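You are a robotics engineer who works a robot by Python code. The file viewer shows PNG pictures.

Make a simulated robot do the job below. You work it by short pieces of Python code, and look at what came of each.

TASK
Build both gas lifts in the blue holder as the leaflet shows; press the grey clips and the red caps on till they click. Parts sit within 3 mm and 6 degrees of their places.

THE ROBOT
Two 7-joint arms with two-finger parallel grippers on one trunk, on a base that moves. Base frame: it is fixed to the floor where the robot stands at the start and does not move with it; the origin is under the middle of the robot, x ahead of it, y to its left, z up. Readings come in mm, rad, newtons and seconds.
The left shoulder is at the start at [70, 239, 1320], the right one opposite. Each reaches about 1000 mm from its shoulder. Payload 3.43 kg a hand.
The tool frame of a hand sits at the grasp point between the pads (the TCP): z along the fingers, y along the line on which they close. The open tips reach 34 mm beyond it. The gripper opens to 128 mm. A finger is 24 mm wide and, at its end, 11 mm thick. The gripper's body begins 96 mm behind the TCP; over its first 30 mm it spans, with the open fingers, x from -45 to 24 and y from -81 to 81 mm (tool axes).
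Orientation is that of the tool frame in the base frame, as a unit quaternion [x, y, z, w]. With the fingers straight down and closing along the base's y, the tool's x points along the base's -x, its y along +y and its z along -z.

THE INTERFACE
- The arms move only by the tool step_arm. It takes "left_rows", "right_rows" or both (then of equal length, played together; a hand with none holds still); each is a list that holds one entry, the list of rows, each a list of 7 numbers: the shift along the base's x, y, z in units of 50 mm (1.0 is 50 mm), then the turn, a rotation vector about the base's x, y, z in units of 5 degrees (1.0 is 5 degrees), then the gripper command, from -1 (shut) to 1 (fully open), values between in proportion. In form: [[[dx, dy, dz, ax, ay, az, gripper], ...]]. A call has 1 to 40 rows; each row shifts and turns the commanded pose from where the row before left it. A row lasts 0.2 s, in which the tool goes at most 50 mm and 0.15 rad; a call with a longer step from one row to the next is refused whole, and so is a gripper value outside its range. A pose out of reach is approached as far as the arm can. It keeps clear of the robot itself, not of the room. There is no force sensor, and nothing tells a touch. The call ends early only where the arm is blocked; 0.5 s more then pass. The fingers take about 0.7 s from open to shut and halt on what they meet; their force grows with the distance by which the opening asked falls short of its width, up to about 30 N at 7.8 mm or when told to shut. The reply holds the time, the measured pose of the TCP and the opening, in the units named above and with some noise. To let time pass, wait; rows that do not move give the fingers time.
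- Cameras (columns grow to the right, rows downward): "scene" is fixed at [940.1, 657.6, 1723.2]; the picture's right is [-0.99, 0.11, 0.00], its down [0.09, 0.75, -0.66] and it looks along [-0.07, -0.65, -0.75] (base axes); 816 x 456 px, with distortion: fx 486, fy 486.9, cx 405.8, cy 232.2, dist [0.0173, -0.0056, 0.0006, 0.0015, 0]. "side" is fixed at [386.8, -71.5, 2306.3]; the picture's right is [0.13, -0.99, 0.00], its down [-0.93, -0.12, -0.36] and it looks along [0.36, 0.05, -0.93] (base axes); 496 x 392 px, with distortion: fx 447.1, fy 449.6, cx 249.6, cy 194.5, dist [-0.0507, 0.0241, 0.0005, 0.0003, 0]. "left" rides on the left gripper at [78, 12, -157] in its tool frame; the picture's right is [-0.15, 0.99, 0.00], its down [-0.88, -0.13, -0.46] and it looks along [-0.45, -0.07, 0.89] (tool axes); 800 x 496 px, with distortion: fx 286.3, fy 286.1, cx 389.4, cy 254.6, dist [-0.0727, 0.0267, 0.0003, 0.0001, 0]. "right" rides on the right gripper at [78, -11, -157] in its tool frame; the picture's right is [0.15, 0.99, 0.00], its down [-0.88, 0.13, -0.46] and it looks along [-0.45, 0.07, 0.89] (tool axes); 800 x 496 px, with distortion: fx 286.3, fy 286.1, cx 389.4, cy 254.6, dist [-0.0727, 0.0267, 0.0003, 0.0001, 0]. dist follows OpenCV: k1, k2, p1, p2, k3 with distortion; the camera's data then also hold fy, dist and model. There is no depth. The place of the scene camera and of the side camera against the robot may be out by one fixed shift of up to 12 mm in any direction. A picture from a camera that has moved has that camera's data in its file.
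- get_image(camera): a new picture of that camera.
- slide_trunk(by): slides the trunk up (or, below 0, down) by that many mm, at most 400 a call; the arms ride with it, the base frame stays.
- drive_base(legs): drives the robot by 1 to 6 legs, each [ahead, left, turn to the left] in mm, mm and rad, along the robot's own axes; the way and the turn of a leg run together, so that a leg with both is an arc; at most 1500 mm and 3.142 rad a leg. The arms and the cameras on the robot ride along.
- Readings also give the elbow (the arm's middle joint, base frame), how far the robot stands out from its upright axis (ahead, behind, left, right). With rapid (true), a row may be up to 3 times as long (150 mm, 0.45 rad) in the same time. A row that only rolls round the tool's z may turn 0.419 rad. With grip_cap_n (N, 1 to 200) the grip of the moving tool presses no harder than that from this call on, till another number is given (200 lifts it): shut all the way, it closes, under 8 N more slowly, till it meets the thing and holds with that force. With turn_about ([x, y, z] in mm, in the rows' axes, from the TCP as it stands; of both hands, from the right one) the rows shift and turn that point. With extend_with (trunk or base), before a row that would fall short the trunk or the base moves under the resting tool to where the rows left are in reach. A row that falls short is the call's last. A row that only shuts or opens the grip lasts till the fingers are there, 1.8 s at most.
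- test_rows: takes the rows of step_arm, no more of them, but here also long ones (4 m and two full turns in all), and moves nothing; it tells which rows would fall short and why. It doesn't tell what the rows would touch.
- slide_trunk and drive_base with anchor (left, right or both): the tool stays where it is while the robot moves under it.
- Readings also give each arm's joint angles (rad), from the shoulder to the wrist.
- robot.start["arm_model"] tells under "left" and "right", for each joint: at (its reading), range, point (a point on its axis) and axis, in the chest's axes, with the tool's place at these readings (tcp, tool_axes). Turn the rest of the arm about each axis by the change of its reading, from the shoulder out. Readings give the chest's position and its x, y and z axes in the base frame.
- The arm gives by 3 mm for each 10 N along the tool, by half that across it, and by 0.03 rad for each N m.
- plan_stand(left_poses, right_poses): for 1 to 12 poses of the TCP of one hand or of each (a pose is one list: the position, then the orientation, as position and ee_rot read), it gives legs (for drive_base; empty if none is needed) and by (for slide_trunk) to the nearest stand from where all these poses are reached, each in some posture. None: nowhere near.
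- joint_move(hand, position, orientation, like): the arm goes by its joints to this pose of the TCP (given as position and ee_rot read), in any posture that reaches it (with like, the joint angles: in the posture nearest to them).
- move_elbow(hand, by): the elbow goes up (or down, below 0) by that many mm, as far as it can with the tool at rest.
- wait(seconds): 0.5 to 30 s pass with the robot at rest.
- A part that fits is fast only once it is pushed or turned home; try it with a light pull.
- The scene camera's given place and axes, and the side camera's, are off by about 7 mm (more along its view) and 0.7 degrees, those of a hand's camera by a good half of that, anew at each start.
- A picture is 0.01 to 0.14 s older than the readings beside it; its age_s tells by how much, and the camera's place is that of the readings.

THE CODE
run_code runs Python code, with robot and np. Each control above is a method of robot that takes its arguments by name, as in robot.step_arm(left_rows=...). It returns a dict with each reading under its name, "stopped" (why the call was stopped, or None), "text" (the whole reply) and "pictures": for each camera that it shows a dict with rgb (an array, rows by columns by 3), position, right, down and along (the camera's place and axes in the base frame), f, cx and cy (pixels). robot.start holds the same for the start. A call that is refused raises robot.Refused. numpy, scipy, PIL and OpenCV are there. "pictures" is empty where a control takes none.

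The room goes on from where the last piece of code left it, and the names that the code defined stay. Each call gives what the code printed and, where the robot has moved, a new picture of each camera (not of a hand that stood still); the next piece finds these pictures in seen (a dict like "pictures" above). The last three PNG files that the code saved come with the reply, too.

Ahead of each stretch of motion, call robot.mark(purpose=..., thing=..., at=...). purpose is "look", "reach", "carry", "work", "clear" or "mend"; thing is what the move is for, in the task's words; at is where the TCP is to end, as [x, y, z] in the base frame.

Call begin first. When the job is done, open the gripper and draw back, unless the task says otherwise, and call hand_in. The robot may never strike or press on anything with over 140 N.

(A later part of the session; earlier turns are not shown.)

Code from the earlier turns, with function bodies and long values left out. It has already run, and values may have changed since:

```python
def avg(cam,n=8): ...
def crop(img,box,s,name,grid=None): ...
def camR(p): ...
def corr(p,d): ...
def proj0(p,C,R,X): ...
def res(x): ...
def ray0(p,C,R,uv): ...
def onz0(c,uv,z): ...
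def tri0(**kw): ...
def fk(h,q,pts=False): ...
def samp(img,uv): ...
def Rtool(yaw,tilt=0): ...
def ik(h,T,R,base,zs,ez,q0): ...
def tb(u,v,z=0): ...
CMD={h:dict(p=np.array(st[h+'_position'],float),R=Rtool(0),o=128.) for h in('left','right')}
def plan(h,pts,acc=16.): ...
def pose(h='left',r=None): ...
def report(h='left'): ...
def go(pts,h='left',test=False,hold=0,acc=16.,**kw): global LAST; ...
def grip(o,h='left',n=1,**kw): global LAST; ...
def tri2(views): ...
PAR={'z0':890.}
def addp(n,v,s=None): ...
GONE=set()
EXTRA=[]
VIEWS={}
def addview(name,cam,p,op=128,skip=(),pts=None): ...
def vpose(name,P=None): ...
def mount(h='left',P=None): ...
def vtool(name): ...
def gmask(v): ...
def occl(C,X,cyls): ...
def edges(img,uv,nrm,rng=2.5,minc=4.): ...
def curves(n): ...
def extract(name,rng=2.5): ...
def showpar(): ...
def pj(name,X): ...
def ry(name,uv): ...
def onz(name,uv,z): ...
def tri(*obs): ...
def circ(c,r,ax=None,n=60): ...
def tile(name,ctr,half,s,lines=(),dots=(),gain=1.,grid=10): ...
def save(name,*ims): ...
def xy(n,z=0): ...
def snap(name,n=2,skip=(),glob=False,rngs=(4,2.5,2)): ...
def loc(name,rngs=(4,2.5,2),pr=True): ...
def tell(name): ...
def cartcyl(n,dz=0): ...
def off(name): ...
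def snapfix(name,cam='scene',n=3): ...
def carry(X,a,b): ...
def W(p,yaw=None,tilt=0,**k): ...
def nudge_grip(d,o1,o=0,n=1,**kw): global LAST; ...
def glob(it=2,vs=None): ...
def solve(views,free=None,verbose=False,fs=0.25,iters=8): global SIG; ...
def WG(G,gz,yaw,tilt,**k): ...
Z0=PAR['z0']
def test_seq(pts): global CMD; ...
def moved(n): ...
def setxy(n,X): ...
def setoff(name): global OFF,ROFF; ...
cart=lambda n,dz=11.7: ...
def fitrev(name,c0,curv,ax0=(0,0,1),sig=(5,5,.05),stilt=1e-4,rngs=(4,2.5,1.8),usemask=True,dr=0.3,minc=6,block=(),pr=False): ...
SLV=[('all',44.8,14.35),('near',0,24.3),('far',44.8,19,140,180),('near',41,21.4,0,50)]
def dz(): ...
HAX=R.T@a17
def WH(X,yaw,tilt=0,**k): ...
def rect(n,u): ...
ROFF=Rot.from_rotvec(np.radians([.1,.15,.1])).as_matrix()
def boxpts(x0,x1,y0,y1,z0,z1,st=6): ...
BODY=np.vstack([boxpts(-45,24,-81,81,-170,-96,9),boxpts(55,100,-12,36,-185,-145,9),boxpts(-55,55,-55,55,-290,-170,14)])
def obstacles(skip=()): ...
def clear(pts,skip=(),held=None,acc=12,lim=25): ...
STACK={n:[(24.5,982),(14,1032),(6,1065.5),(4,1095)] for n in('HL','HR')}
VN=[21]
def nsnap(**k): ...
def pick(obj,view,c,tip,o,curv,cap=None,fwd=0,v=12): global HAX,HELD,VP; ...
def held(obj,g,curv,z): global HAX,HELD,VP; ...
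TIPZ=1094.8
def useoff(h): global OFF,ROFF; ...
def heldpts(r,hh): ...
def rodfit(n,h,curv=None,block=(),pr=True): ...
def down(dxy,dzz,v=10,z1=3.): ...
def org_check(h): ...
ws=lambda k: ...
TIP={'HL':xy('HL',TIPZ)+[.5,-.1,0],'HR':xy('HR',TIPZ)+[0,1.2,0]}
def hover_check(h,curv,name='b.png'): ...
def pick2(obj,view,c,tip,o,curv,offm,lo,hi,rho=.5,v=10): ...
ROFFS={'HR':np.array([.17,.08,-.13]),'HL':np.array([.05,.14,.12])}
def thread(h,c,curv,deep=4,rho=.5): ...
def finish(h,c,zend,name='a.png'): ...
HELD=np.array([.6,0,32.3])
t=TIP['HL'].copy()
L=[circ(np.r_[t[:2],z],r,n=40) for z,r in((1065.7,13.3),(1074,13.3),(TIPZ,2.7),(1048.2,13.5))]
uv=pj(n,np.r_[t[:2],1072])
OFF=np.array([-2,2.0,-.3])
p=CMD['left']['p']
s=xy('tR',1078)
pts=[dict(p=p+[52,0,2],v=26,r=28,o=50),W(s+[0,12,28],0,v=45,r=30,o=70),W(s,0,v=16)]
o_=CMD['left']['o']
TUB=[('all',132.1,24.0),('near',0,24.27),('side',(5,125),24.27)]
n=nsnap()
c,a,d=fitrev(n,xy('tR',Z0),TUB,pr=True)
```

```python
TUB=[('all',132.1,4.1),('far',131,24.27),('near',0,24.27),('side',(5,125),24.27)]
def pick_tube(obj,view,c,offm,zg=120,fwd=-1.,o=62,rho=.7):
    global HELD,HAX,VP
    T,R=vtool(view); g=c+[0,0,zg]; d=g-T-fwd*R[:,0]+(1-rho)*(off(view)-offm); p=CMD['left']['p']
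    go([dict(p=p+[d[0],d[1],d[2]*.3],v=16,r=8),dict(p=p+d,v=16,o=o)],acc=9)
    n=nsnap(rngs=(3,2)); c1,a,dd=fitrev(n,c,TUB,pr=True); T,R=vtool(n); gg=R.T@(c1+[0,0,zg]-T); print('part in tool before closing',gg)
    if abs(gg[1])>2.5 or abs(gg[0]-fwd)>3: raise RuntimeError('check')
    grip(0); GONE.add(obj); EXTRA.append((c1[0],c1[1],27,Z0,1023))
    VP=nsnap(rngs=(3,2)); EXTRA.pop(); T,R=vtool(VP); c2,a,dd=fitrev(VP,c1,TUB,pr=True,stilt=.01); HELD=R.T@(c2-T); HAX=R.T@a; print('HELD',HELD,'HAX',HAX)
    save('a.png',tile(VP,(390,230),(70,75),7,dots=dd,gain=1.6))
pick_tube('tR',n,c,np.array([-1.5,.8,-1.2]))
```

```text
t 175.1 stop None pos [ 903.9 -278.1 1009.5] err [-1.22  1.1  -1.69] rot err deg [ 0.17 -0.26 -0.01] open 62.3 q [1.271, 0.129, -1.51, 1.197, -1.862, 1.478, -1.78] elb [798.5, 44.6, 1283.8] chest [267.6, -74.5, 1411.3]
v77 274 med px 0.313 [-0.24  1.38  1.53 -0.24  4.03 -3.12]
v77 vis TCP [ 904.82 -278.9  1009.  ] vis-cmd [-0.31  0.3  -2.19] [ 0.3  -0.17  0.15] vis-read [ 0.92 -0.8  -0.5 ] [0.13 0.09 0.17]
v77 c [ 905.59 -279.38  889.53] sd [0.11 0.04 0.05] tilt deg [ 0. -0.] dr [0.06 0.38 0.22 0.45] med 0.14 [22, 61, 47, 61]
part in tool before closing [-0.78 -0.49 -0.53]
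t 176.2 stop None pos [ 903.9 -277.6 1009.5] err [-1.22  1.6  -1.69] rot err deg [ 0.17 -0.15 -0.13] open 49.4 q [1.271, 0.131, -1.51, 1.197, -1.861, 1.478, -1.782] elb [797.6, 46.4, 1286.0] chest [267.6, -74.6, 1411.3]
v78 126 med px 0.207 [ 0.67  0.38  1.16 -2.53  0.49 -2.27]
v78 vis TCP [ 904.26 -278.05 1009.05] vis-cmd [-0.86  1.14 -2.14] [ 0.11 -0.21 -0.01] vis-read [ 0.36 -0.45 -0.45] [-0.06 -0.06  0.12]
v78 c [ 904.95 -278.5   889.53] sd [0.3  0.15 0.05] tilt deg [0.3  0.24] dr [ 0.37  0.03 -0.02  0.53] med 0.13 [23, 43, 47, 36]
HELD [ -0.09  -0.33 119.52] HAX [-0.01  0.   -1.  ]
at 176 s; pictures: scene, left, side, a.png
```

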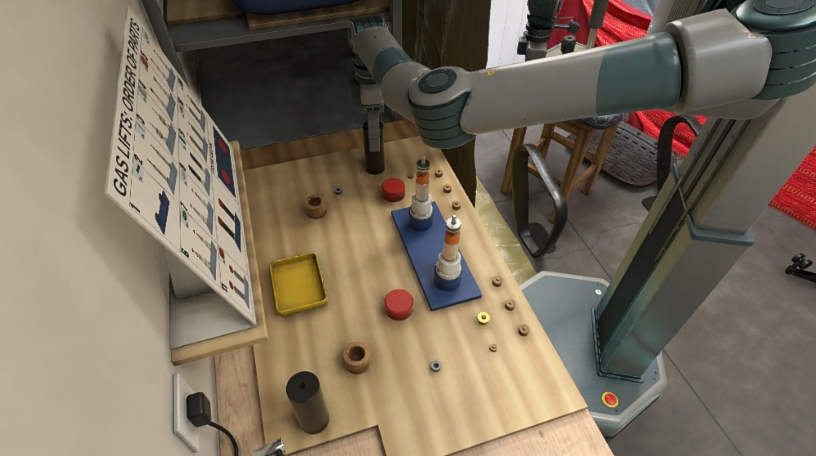

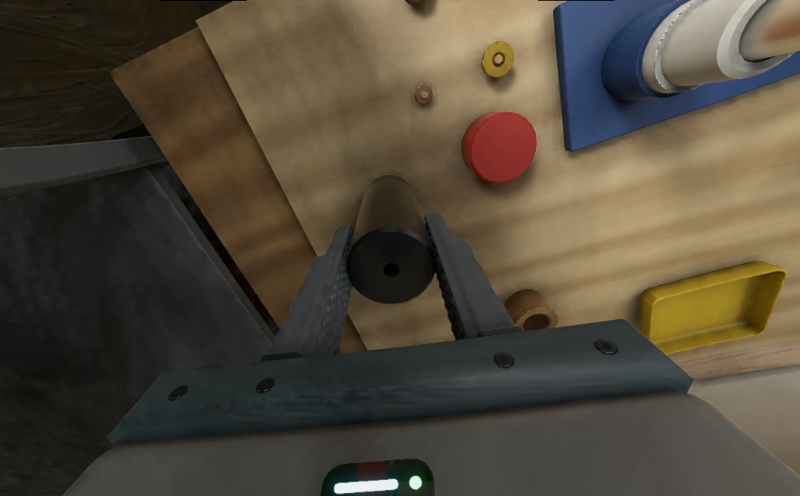

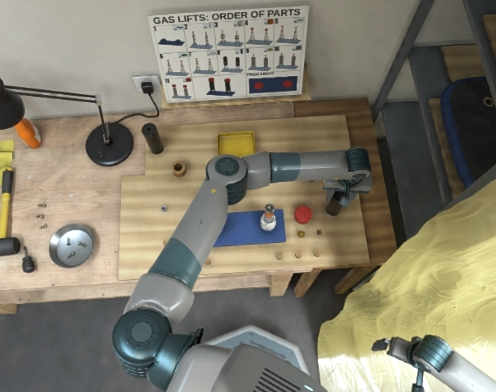

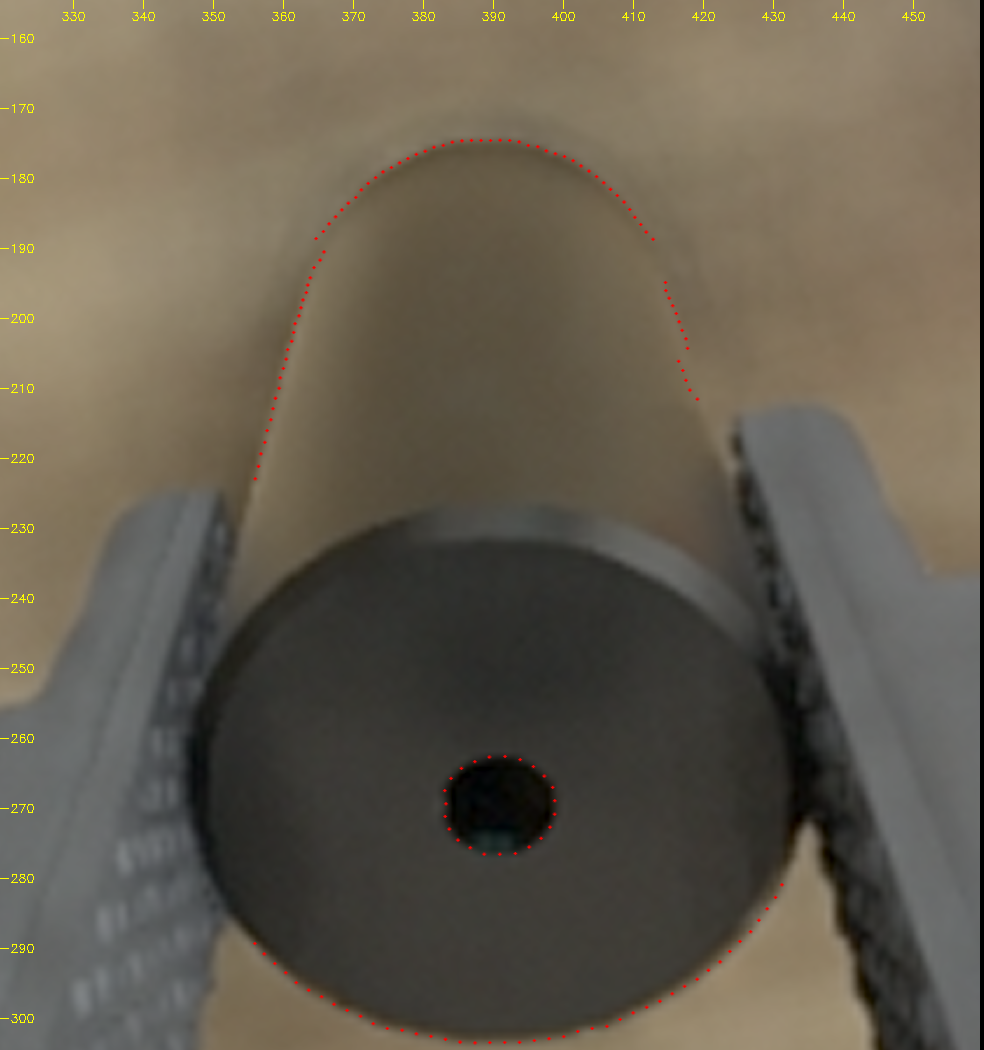

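```python
for v in ('v72','v73','v74','v75','v76','v77'):
    try:
        c_,a_,d_=fitrev(v,xy('HR',937),SLV,block=[(816.2,-70,14.5,983,1078)],pr=False); print(v,'HR',c_-xy('HR'))
    except Exception as e: print(v,e)
for v in ('v65','v66','v67','v68','v72','v73','v74','v75'):
    c_,a_,d_=fitrev(v,xy('HL',937),SLV,block=[(783.2,96.7,14.5,983,1078)],pr=False); print(v,'HL',c_-xy('HL'))
useoff('HR'); t=TIP['HR'].copy(); p=CMD['left']['p']
HELD=np.array([-.4,-.1,119.5])
b=np.r_[t[:2]-[0,.4],0]
pts=[dict(p=p+[0,0,120],v=36,r=70),WH(b+[30,-70,1135],0,v=45,r=35),WH(b+[0,0,1132],0,v=26,r=18),WH(b+[0,0,1085],0,v=14,r=5),WH(b+[0,0,1001],0,v=22)]
clear(pts,held=heldpts(25,132),skip=()); go(pts,acc=10,test=True)
def trace(pts,acc=12):
    rows,_=plan('left',pts,acc); P=CMD['left']['p']+OFF+np.cumsum(np.array(rows)[:,:3]*50,0); return P
print((trace(pts,10)-[0,0,119.5]-b).round(1))
```

```text
v72 HR [ -0.08   0.82 937.  ]
v73 HR [ -0.1    0.67 937.  ]
v74 HR [ -0.17   0.74 937.  ]
v75 HR [ -0.13   0.81 937.  ]
v76 HR [  0.22   0.47 937.  ]
v77 HR [  0.09   0.62 937.  ]
v65 HL [  0.3   -0.34 937.  ]
v66 HL [  0.32  -0.26 937.  ]
v67 HL [  0.34  -0.47 937.  ]
v68 HL [  0.2   -0.33 937.  ]
v72 HL [  0.59  -0.15 937.  ]
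v73 HL [  0.43  -0.29 937.  ]
v74 HL [  0.56  -0.13 937.  ]
v75 HL [  0.52  -0.18 937.  ]
21 rows; clearances {('held', 'HR2'): (20.4, 15), ('held', 'HR1'): (10.4, 16), ('fing', 'HR2'): (20.0, 19), ('fing', 'HR1'): (12.2, 21), ('held', 'HR0'): (19.0, 21)}
21 every row is in reach
[[  87.  -207.2  897.6]
 [  87.  -207.2  912.7]
 [  87.  -207.2  937.7]
 [  86.  -204.8  971.4]
 [  81.9 -195.  1005.3]
 [  73.3 -174.5 1038.9]
 [  60.6 -144.1 1068.7]
 [  47.4 -112.6 1096.8]
 [  36.1  -85.4 1120.1]
 [  26.   -61.6 1131.1]
 [  16.   -38.1 1133.6]
 [   6.2  -15.4 1132.6]
 [   0.6   -2.3 1125.2]
 [  -0.4    0.1 1111.8]
 [  -0.4    0.1 1097.9]
 [  -0.4    0.1 1084. ]
 [  -0.4    0.1 1064.9]
 [  -0.4    0.1 1043.2]
 [  -0.4    0.1 1021.6]
 [  -0.4    0.1 1006.4]
 [  -0.4    0.1 1001. ]]
at 176 s; pictures: scene, side
```

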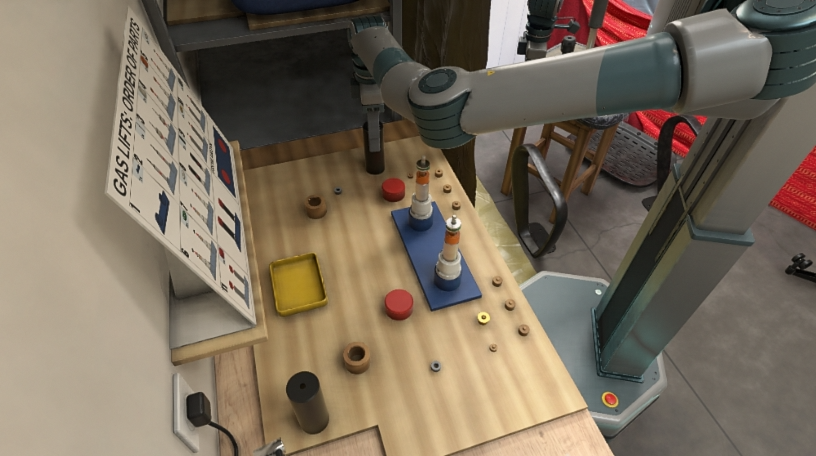

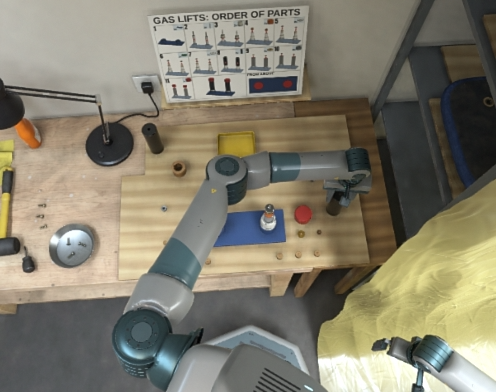

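```python
robot.mark(purpose='carry',thing='black tube (right lift)',at=[816,-69.3,1068.5])
pts=[dict(p=p+[0,0,120],v=36,r=70),WH(b+[30,-70,1130],0,v=45,r=35),WH(b+[0,0,1127],0,v=26,r=16),WH(b+[0,0,1102],0,v=14)]
go(pts,acc=10)
SLC={'HR':xy('HR')+[-.1,.75,0],'HL':xy('HL')+[.35,-.3,0]}
def tube_check(h,name='a.png',ctr=(390,225)):
    global HELD,HAX
    R0=pose()[1] if isinstance(pose(),tuple) else None
    T0=CMD['left']['p']+OFF; c0=T0+ROFF@CMD['left']['R']@HELD
    EXTRA.append((c0[0],c0[1],27,c0[2]-1,c0[2]+134)); n=nsnap(); EXTRA.pop(); T,R=vtool(n)
    c,a,d=fitrev(n,T+R@HELD,TUB,ax0=R@HAX,stilt=.006,sig=(2,2,.3),rngs=(2.5,2,1.5),pr=True); top=c+132.1*a
    print('in hand: bottom',R.T@(c-T),'top',R.T@(top-T)); print('bottom-sleeve',c-SLC[h],'top-tip',top-TIP[h],'| by HELD: bottom',T+R@HELD-SLC[h],'top',T+R@(HELD+132.1*HAX)-TIP[h])
    save(name,tile(n,ctr,(62,85),6,[circ(TIP[h],2.7,n=24),circ(SLC[h]+[0,0,978],21.4),circ(SLC[h]+[0,0,946],24.4)],dots=d,gain=1.6),tile(n,ctr,(62,85),6,gain=1.8))
    return n,c,top
HAX=np.array([-.004,.0,-1]); HAX/=np.linalg.norm(HAX)
n,c,top=tube_check('HR')
```

```text
t 179.7 stop None pos [ 815.9  -72.5 1221.7] err [-1.86 -0.6   0.7 ] rot err deg [ 0.28 -0.15 -0.01] open 49.4 q [1.536, 0.658, -1.384, 2.033, -1.525, 1.731, -1.477] elb [806.8, 264.3, 1403.1] chest [267.6, -73.2, 1409.7]
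v79 325 med px 0.140 [-0.02 -0.01 -0.52  0.32  0.15 -0.67]
v79 vis TCP [ 815.87  -70.52 1222.  ] vis-cmd [-1.9   1.37  1.  ] [ 0.22 -0.03 -0.03] vis-read [-0.03  1.98  0.3 ] [-0.07  0.12 -0.02]
v79 c [ 816.45  -70.75 1102.58] sd [0.29 0.11 0.29] tilt deg [0.32 0.19] dr [ 0.41 -0.02  0.15  0.32] med 0.13 [20, 43, 46, 39]
in hand: bottom [ -0.35  -0.33 119.42] top [ -1.35   0.22 -12.67]
bottom-sleeve [   0.38   -1.5  1102.58] top-tip [  1.03  -1.31 139.87] | by HELD: bottom [   0.43   -1.28 1102.5 ] top [  0.61  -1.64 139.8 ]
at 180 s; pictures: scene, left, side, a.png
```

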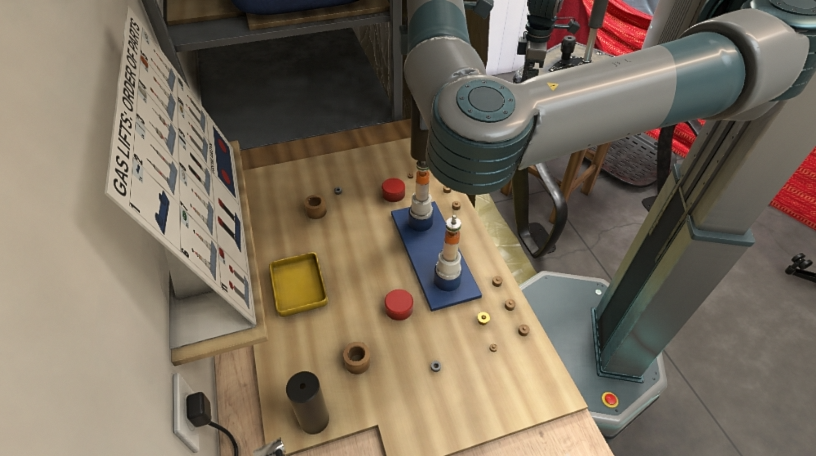

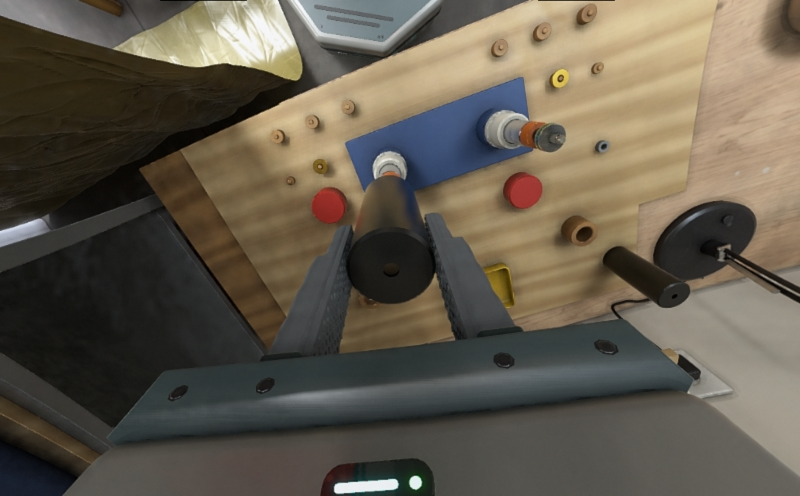

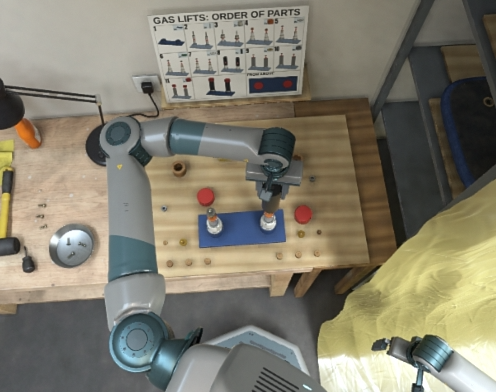

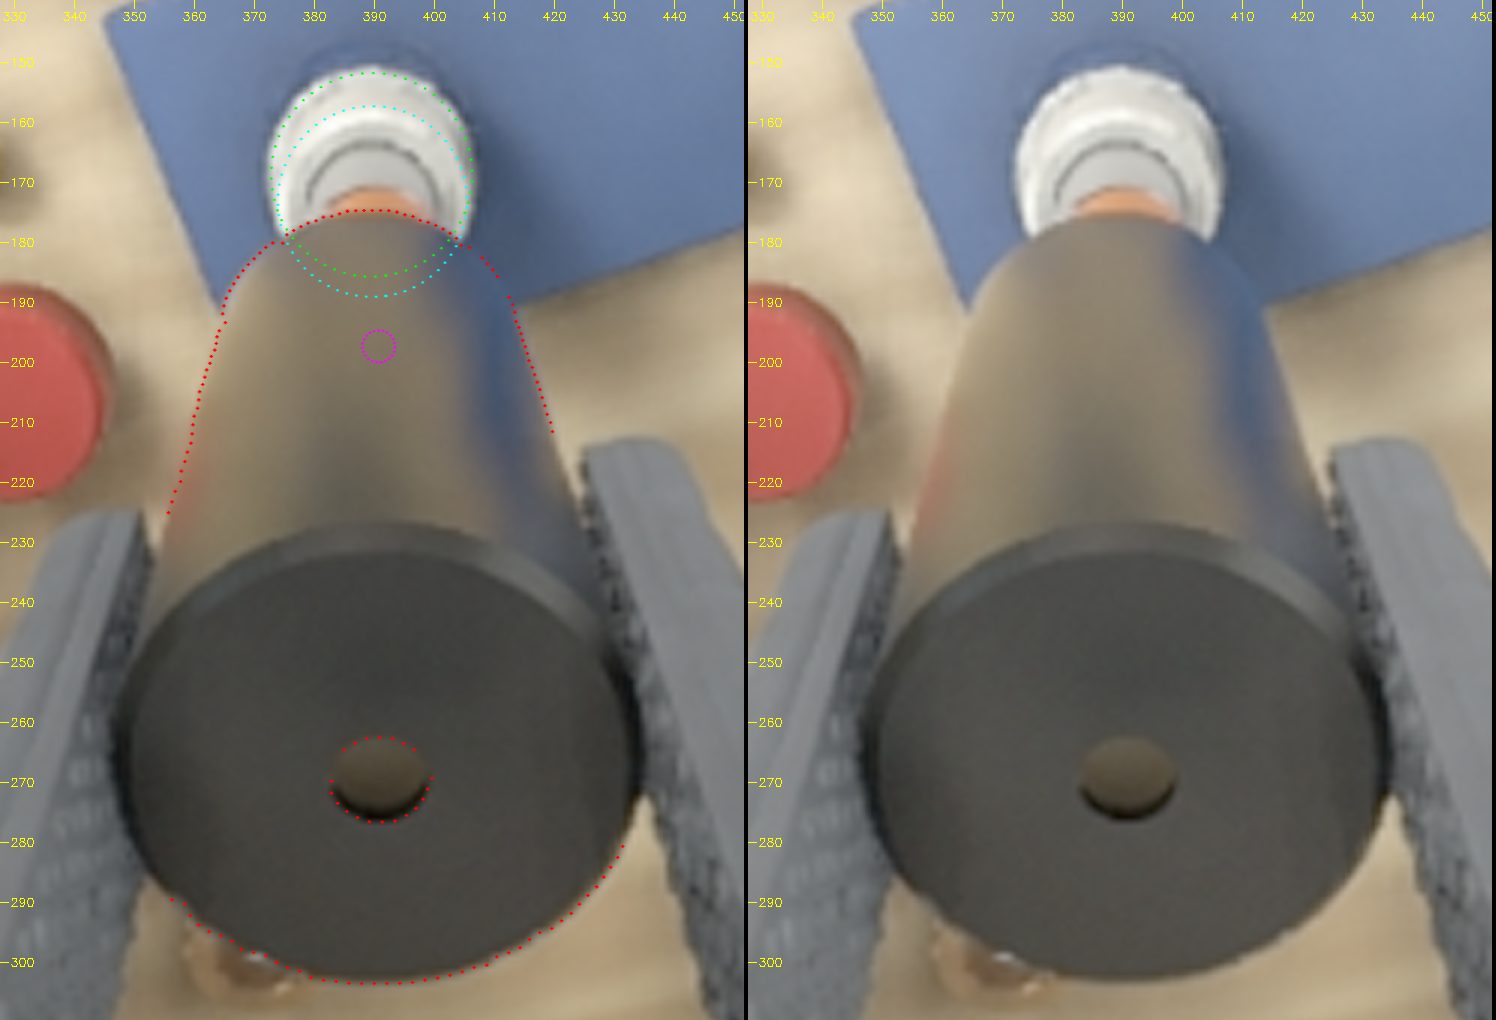

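```python
HELD=np.array([-.3,-.25,119.5]); HAX=np.array([-.006,.003,-1]); HAX/=np.linalg.norm(HAX)
p=CMD['left']['p']
go([dict(p=p+[-.5,.7,-25],v=14,r=5),dict(p=p+[-.5,.7,-115],v=22)],acc=8)
n,c,top=tube_check('HR')
```

```text
t 181.9 stop None pos [ 813.8  -68.8 1104.5] err [-3.46  2.4  -1.5 ] rot err deg [ 0.28 -0.15 -0.01] open 49.4 q [1.351, 0.67, -1.477, 2.032, -1.751, 1.607, -1.503] elb [801.4, 271.2, 1336.3] chest [267.6, -73.1, 1409.7]
v80 331 med px 0.172 [ 0.57  0.55  0.97 -0.18 -1.27  0.89]
v80 vis TCP [ 814.54  -68.53 1104.39] vis-cmd [-2.73  2.67 -1.61] [ 0.21 -0.07 -0.04] vis-read [ 0.74  0.27 -0.11] [-0.07  0.08 -0.03]
v80 c [814.99 -68.77 984.97] sd [0.28 0.13 0.29] tilt deg [0.4  0.16] dr [ 0.39  0.03 -0.08  0.53] med 0.12 [23, 43, 49, 29]
in hand: bottom [ -0.14  -0.33 119.42] top [ -1.42   0.13 -12.67]
bottom-sleeve [ -1.07   0.48 984.97] top-tip [-0.24  0.59 22.26] | by HELD: bottom [ -0.91   0.55 984.89] top [-0.57  0.61 22.19]
at 182 s; pictures: scene, left, side, a.png
```

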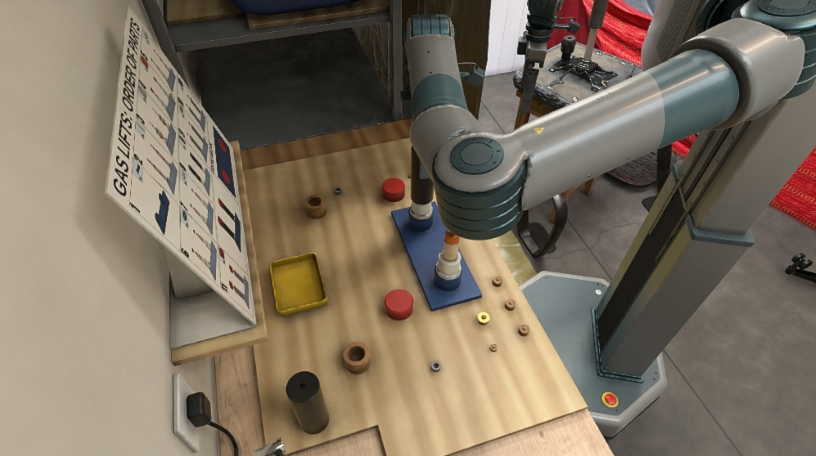

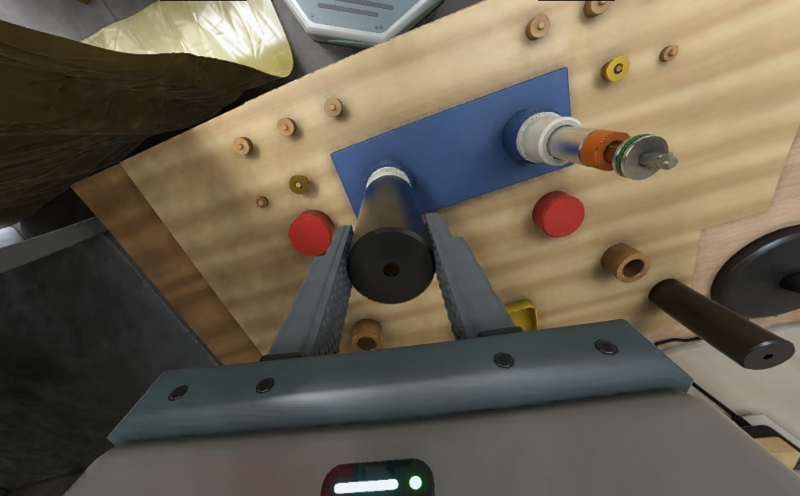

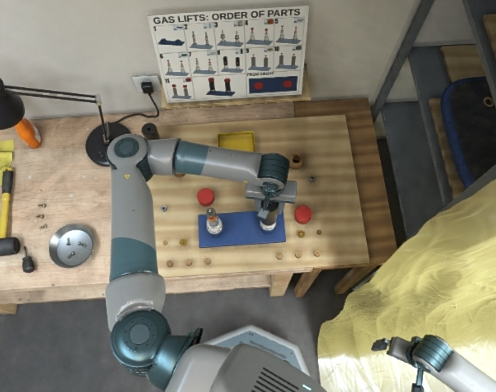

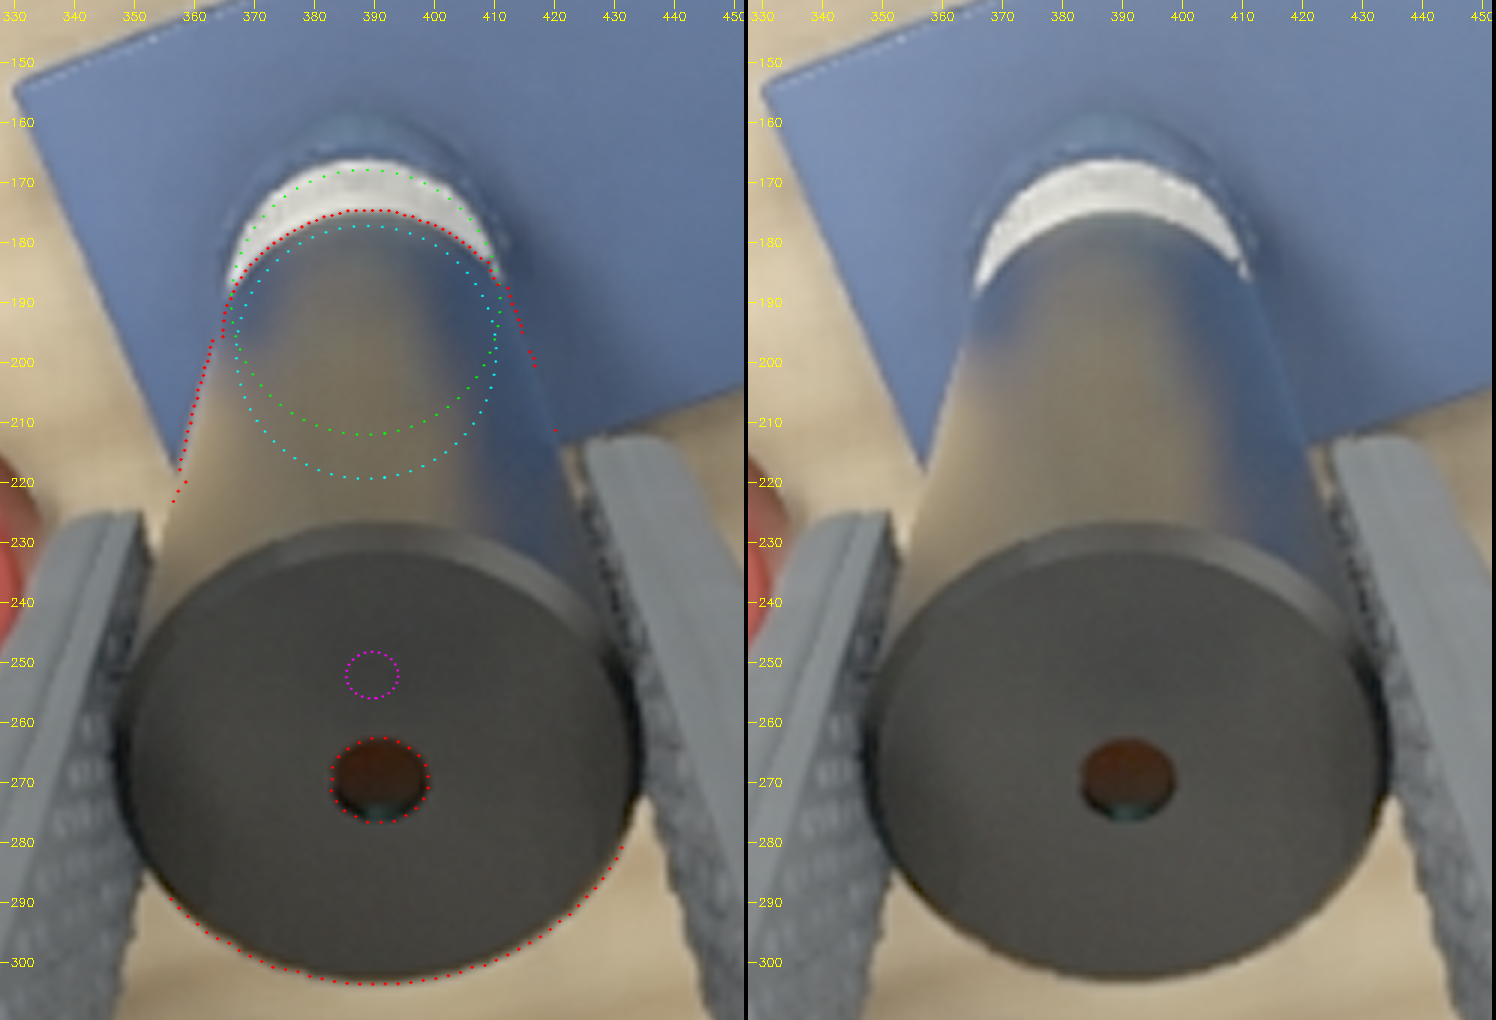

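```python
p=CMD['left']['p']
go([dict(p=p+[.35,-.35,-2],v=3,r=.5),dict(p=p+[.35,-.35,-23.5],v=5)],acc=5)
n,c,top=tube_check('HR')
```

```text
t 183.4 stop None pos [ 816.2  -69.3 1082.3] err [-1.41  2.25 -0.2 ] rot err deg [ 0.28 -0.15 -0.13] open 49.4 q [1.316, 0.667, -1.496, 2.016, -1.791, 1.581, -1.513] elb [798.8, 268.4, 1323.9] chest [267.6, -73.2, 1409.7]
v81 306 med px 0.135 [ 0.31  0.4   1.09  0.05  0.17 -0.26]
v81 vis TCP [ 815.16  -68.93 1081.52] vis-cmd [-2.46  2.62 -0.98] [ 0.24 -0.09 -0.06] vis-read [-1.04  0.37 -0.78] [-0.04  0.06  0.07]
v81 c [815.68 -69.07 962.16] sd [0.27 0.13 0.29] tilt deg [0.02 0.13] dr [-0.31  0.54 -0.09  0.45] med 0.11 [16, 42, 48, 26]
in hand: bottom [ -0.18  -0.29 119.36] top [ -0.6    0.18 -12.74]
bottom-sleeve [ -0.38   0.18 962.16] top-tip [-0.44  0.23 -0.54] | by HELD: bottom [ -0.26   0.22 962.02] top [ 0.05  0.2  -0.68]
at 183 s; pictures: scene, left, side, a.png
```

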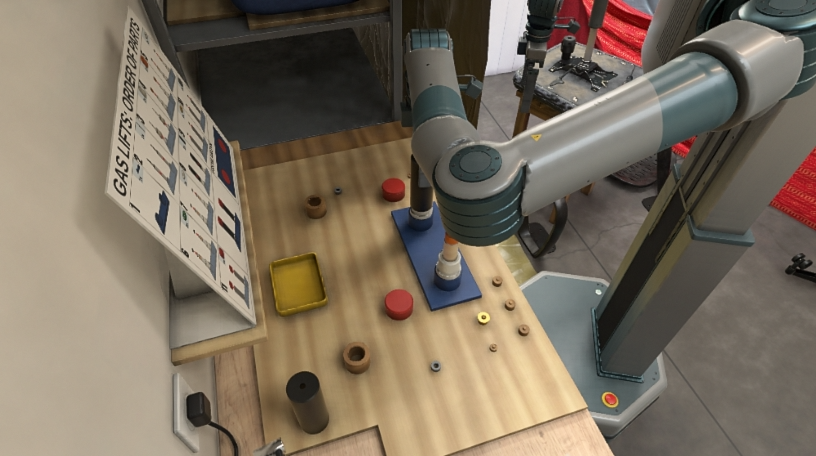

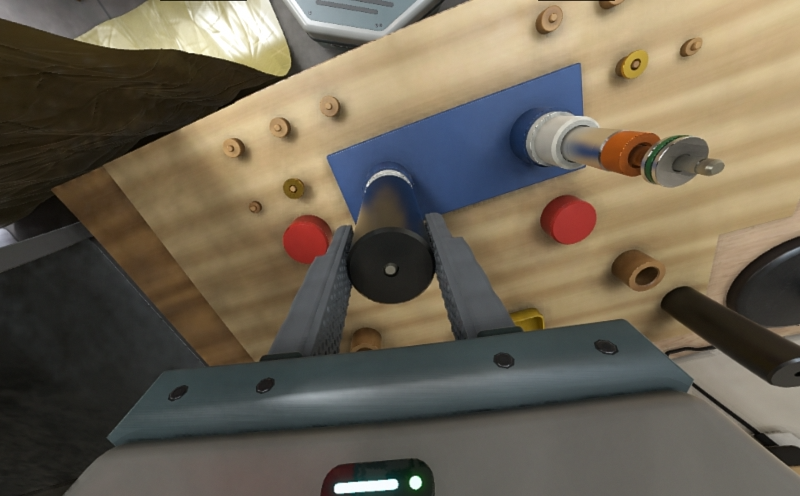

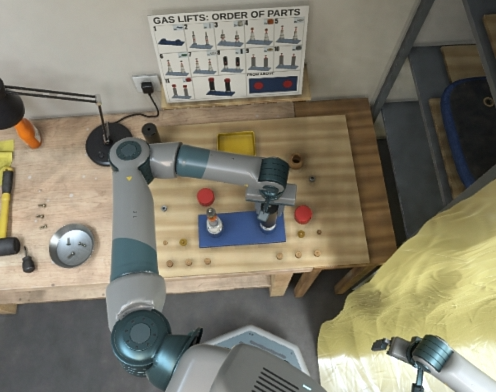

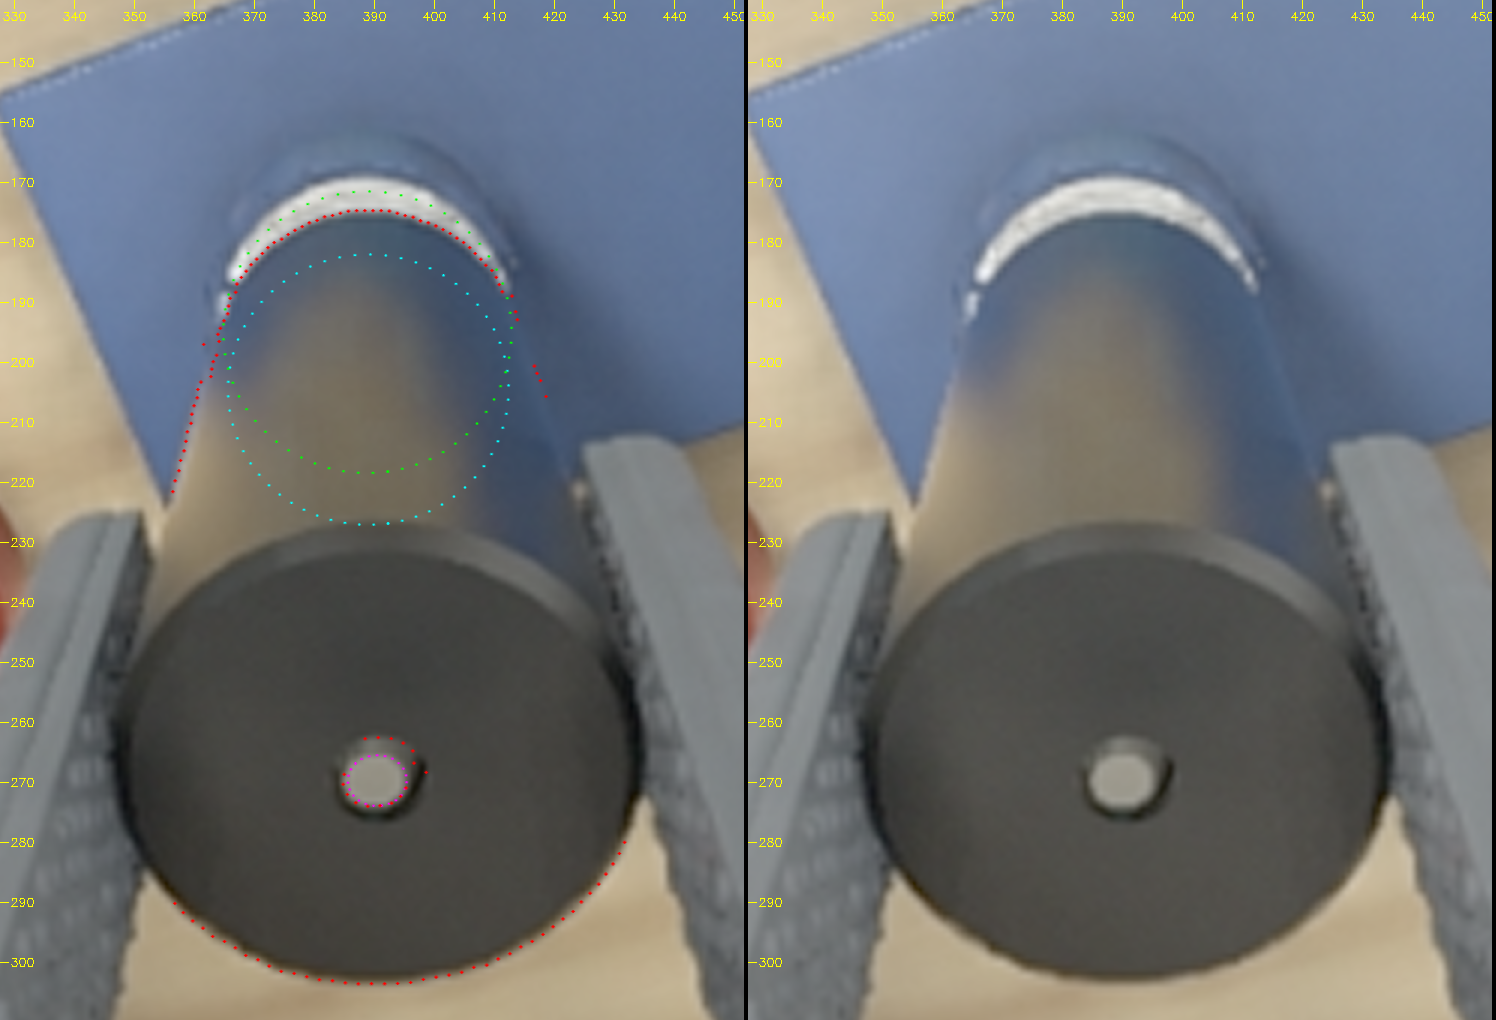

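```python
p=CMD['left']['p']
go([dict(p=p+[0,0,-16],v=5)],acc=5)
n,c,top=tube_check('HR')
```

```text
t 184.8 stop None pos [ 814.   -71.4 1067.8] err [-3.61  0.15  1.3 ] rot err deg [ 0.4  -0.03 -0.02] open 49.4 q [1.297, 0.66, -1.506, 2.002, -1.817, 1.567, -1.517] elb [797.5, 269.7, 1315.3] chest [267.1, -72.9, 1409.9]
v82 294 med px 0.111 [-0.12  0.42  0.48 -1.38 -0.47 -0.72]
v82 vis TCP [ 815.15  -70.35 1067.97] vis-cmd [-2.47  1.2   1.47] [ 0.29 -0.17 -0.04] vis-read [1.15 1.05 0.17] [-0.11 -0.13 -0.02]
v82 c [815.73 -70.33 948.59] sd [0.27 0.12 0.29] tilt deg [0.11 0.03] dr [-0.13  0.37 -0.18  0.53] med 0.12 [17, 42, 49, 31]
in hand: bottom [ -0.06  -0.23 119.39] top [ -0.9    0.11 -12.71]
bottom-sleeve [ -0.34  -1.09 948.59] top-tip [ -0.17  -1.27 -14.11] | by HELD: bottom [ -0.1   -1.1  948.47] top [  0.02  -1.23 -14.23]
at 185 s; pictures: scene, left, side, a.png
```

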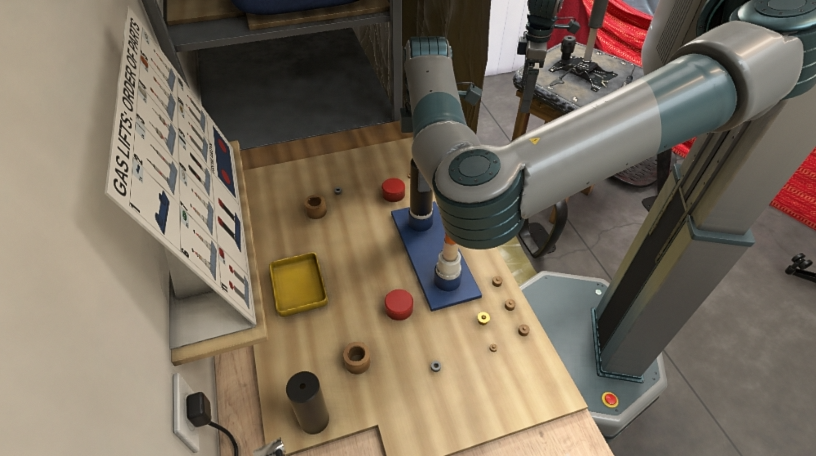

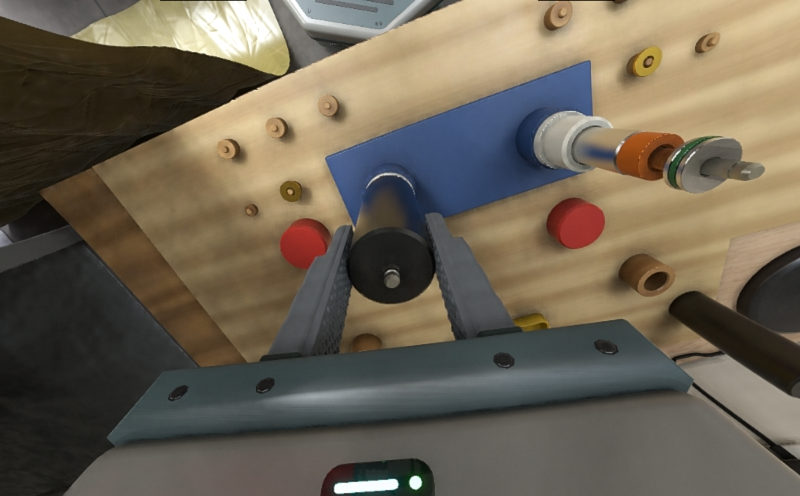

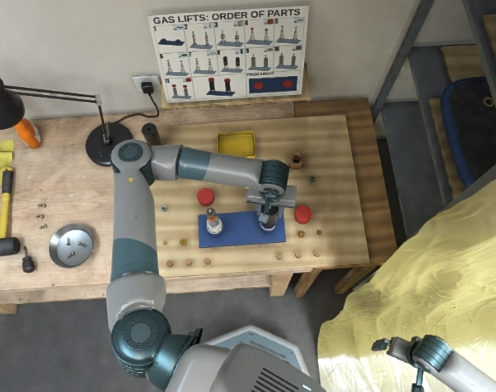

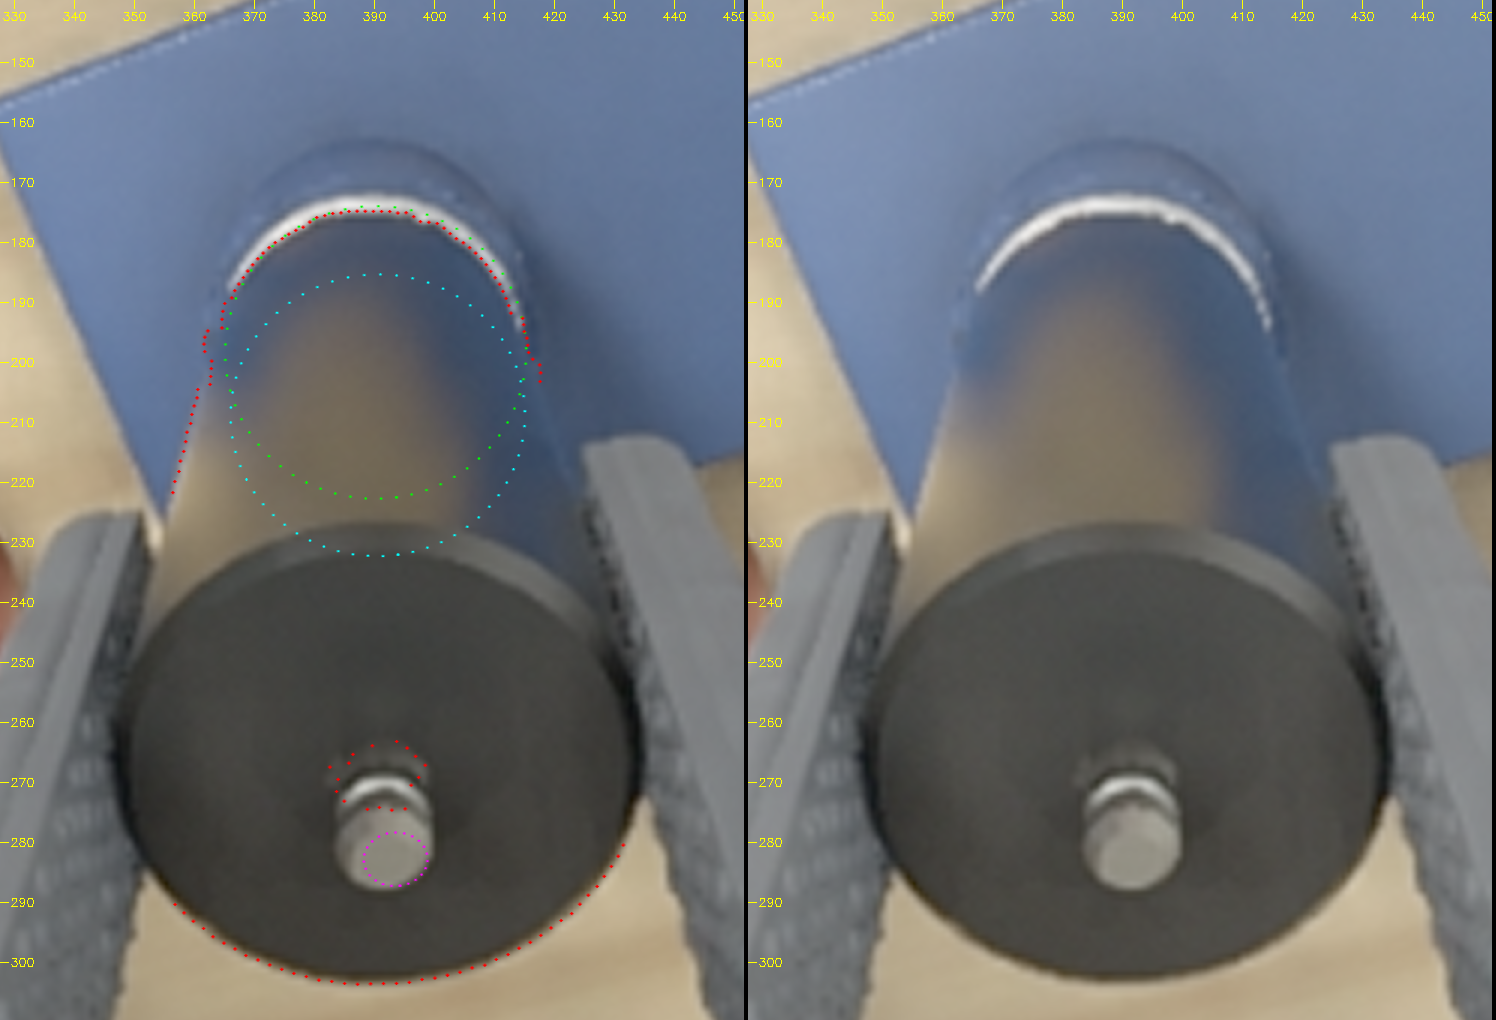

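```python
snapfix('sc9','scene'); snapfix('sd9','side')
save('a.png',tile('sc9',(240,370),(100,85),6),tile('sd9',(135,125),(55,46),11))
print(BODY.min(0),BODY.max(0),len(BODY))
```

```text
[ -55.  -81. -290.] [100.  81. -96.] 1110
at 185 s; pictures: none, as the robot has not moved
```

View a.png

```text
The path a.png is not an absolute path, it should start with `/`. Maybe you meant /a.png?
```

```python
import os; print(os.getcwd()); print([ (k,v['cam']) for k,v in VIEWS.items() if v['cam'] in('scene','side')])
sd=[k for k,v in VIEWS.items() if v['cam']=='side'][0]
save('c.png',tile('sc9',(240,370),(100,85),5),tile(sd,(135,125),(55,46),9))
save('b.png',tile('v79',(700,300),(100,120),4.5))
```

```text
/workdir/runs/start0
[('sscene', 'scene'), ('sside', 'side'), ('c4', 'scene'), ('c8', 'scene'), ('c10', 'scene'), ('d10', 'side'), ('c13', 'scene'), ('c15', 'scene'), ('c18', 'scene'), ('c30', 'scene'), ('c44', 'scene'), ('sc9', 'scene'), ('sd9', 'side')]
at 185 s; pictures: c.png, b.png
```

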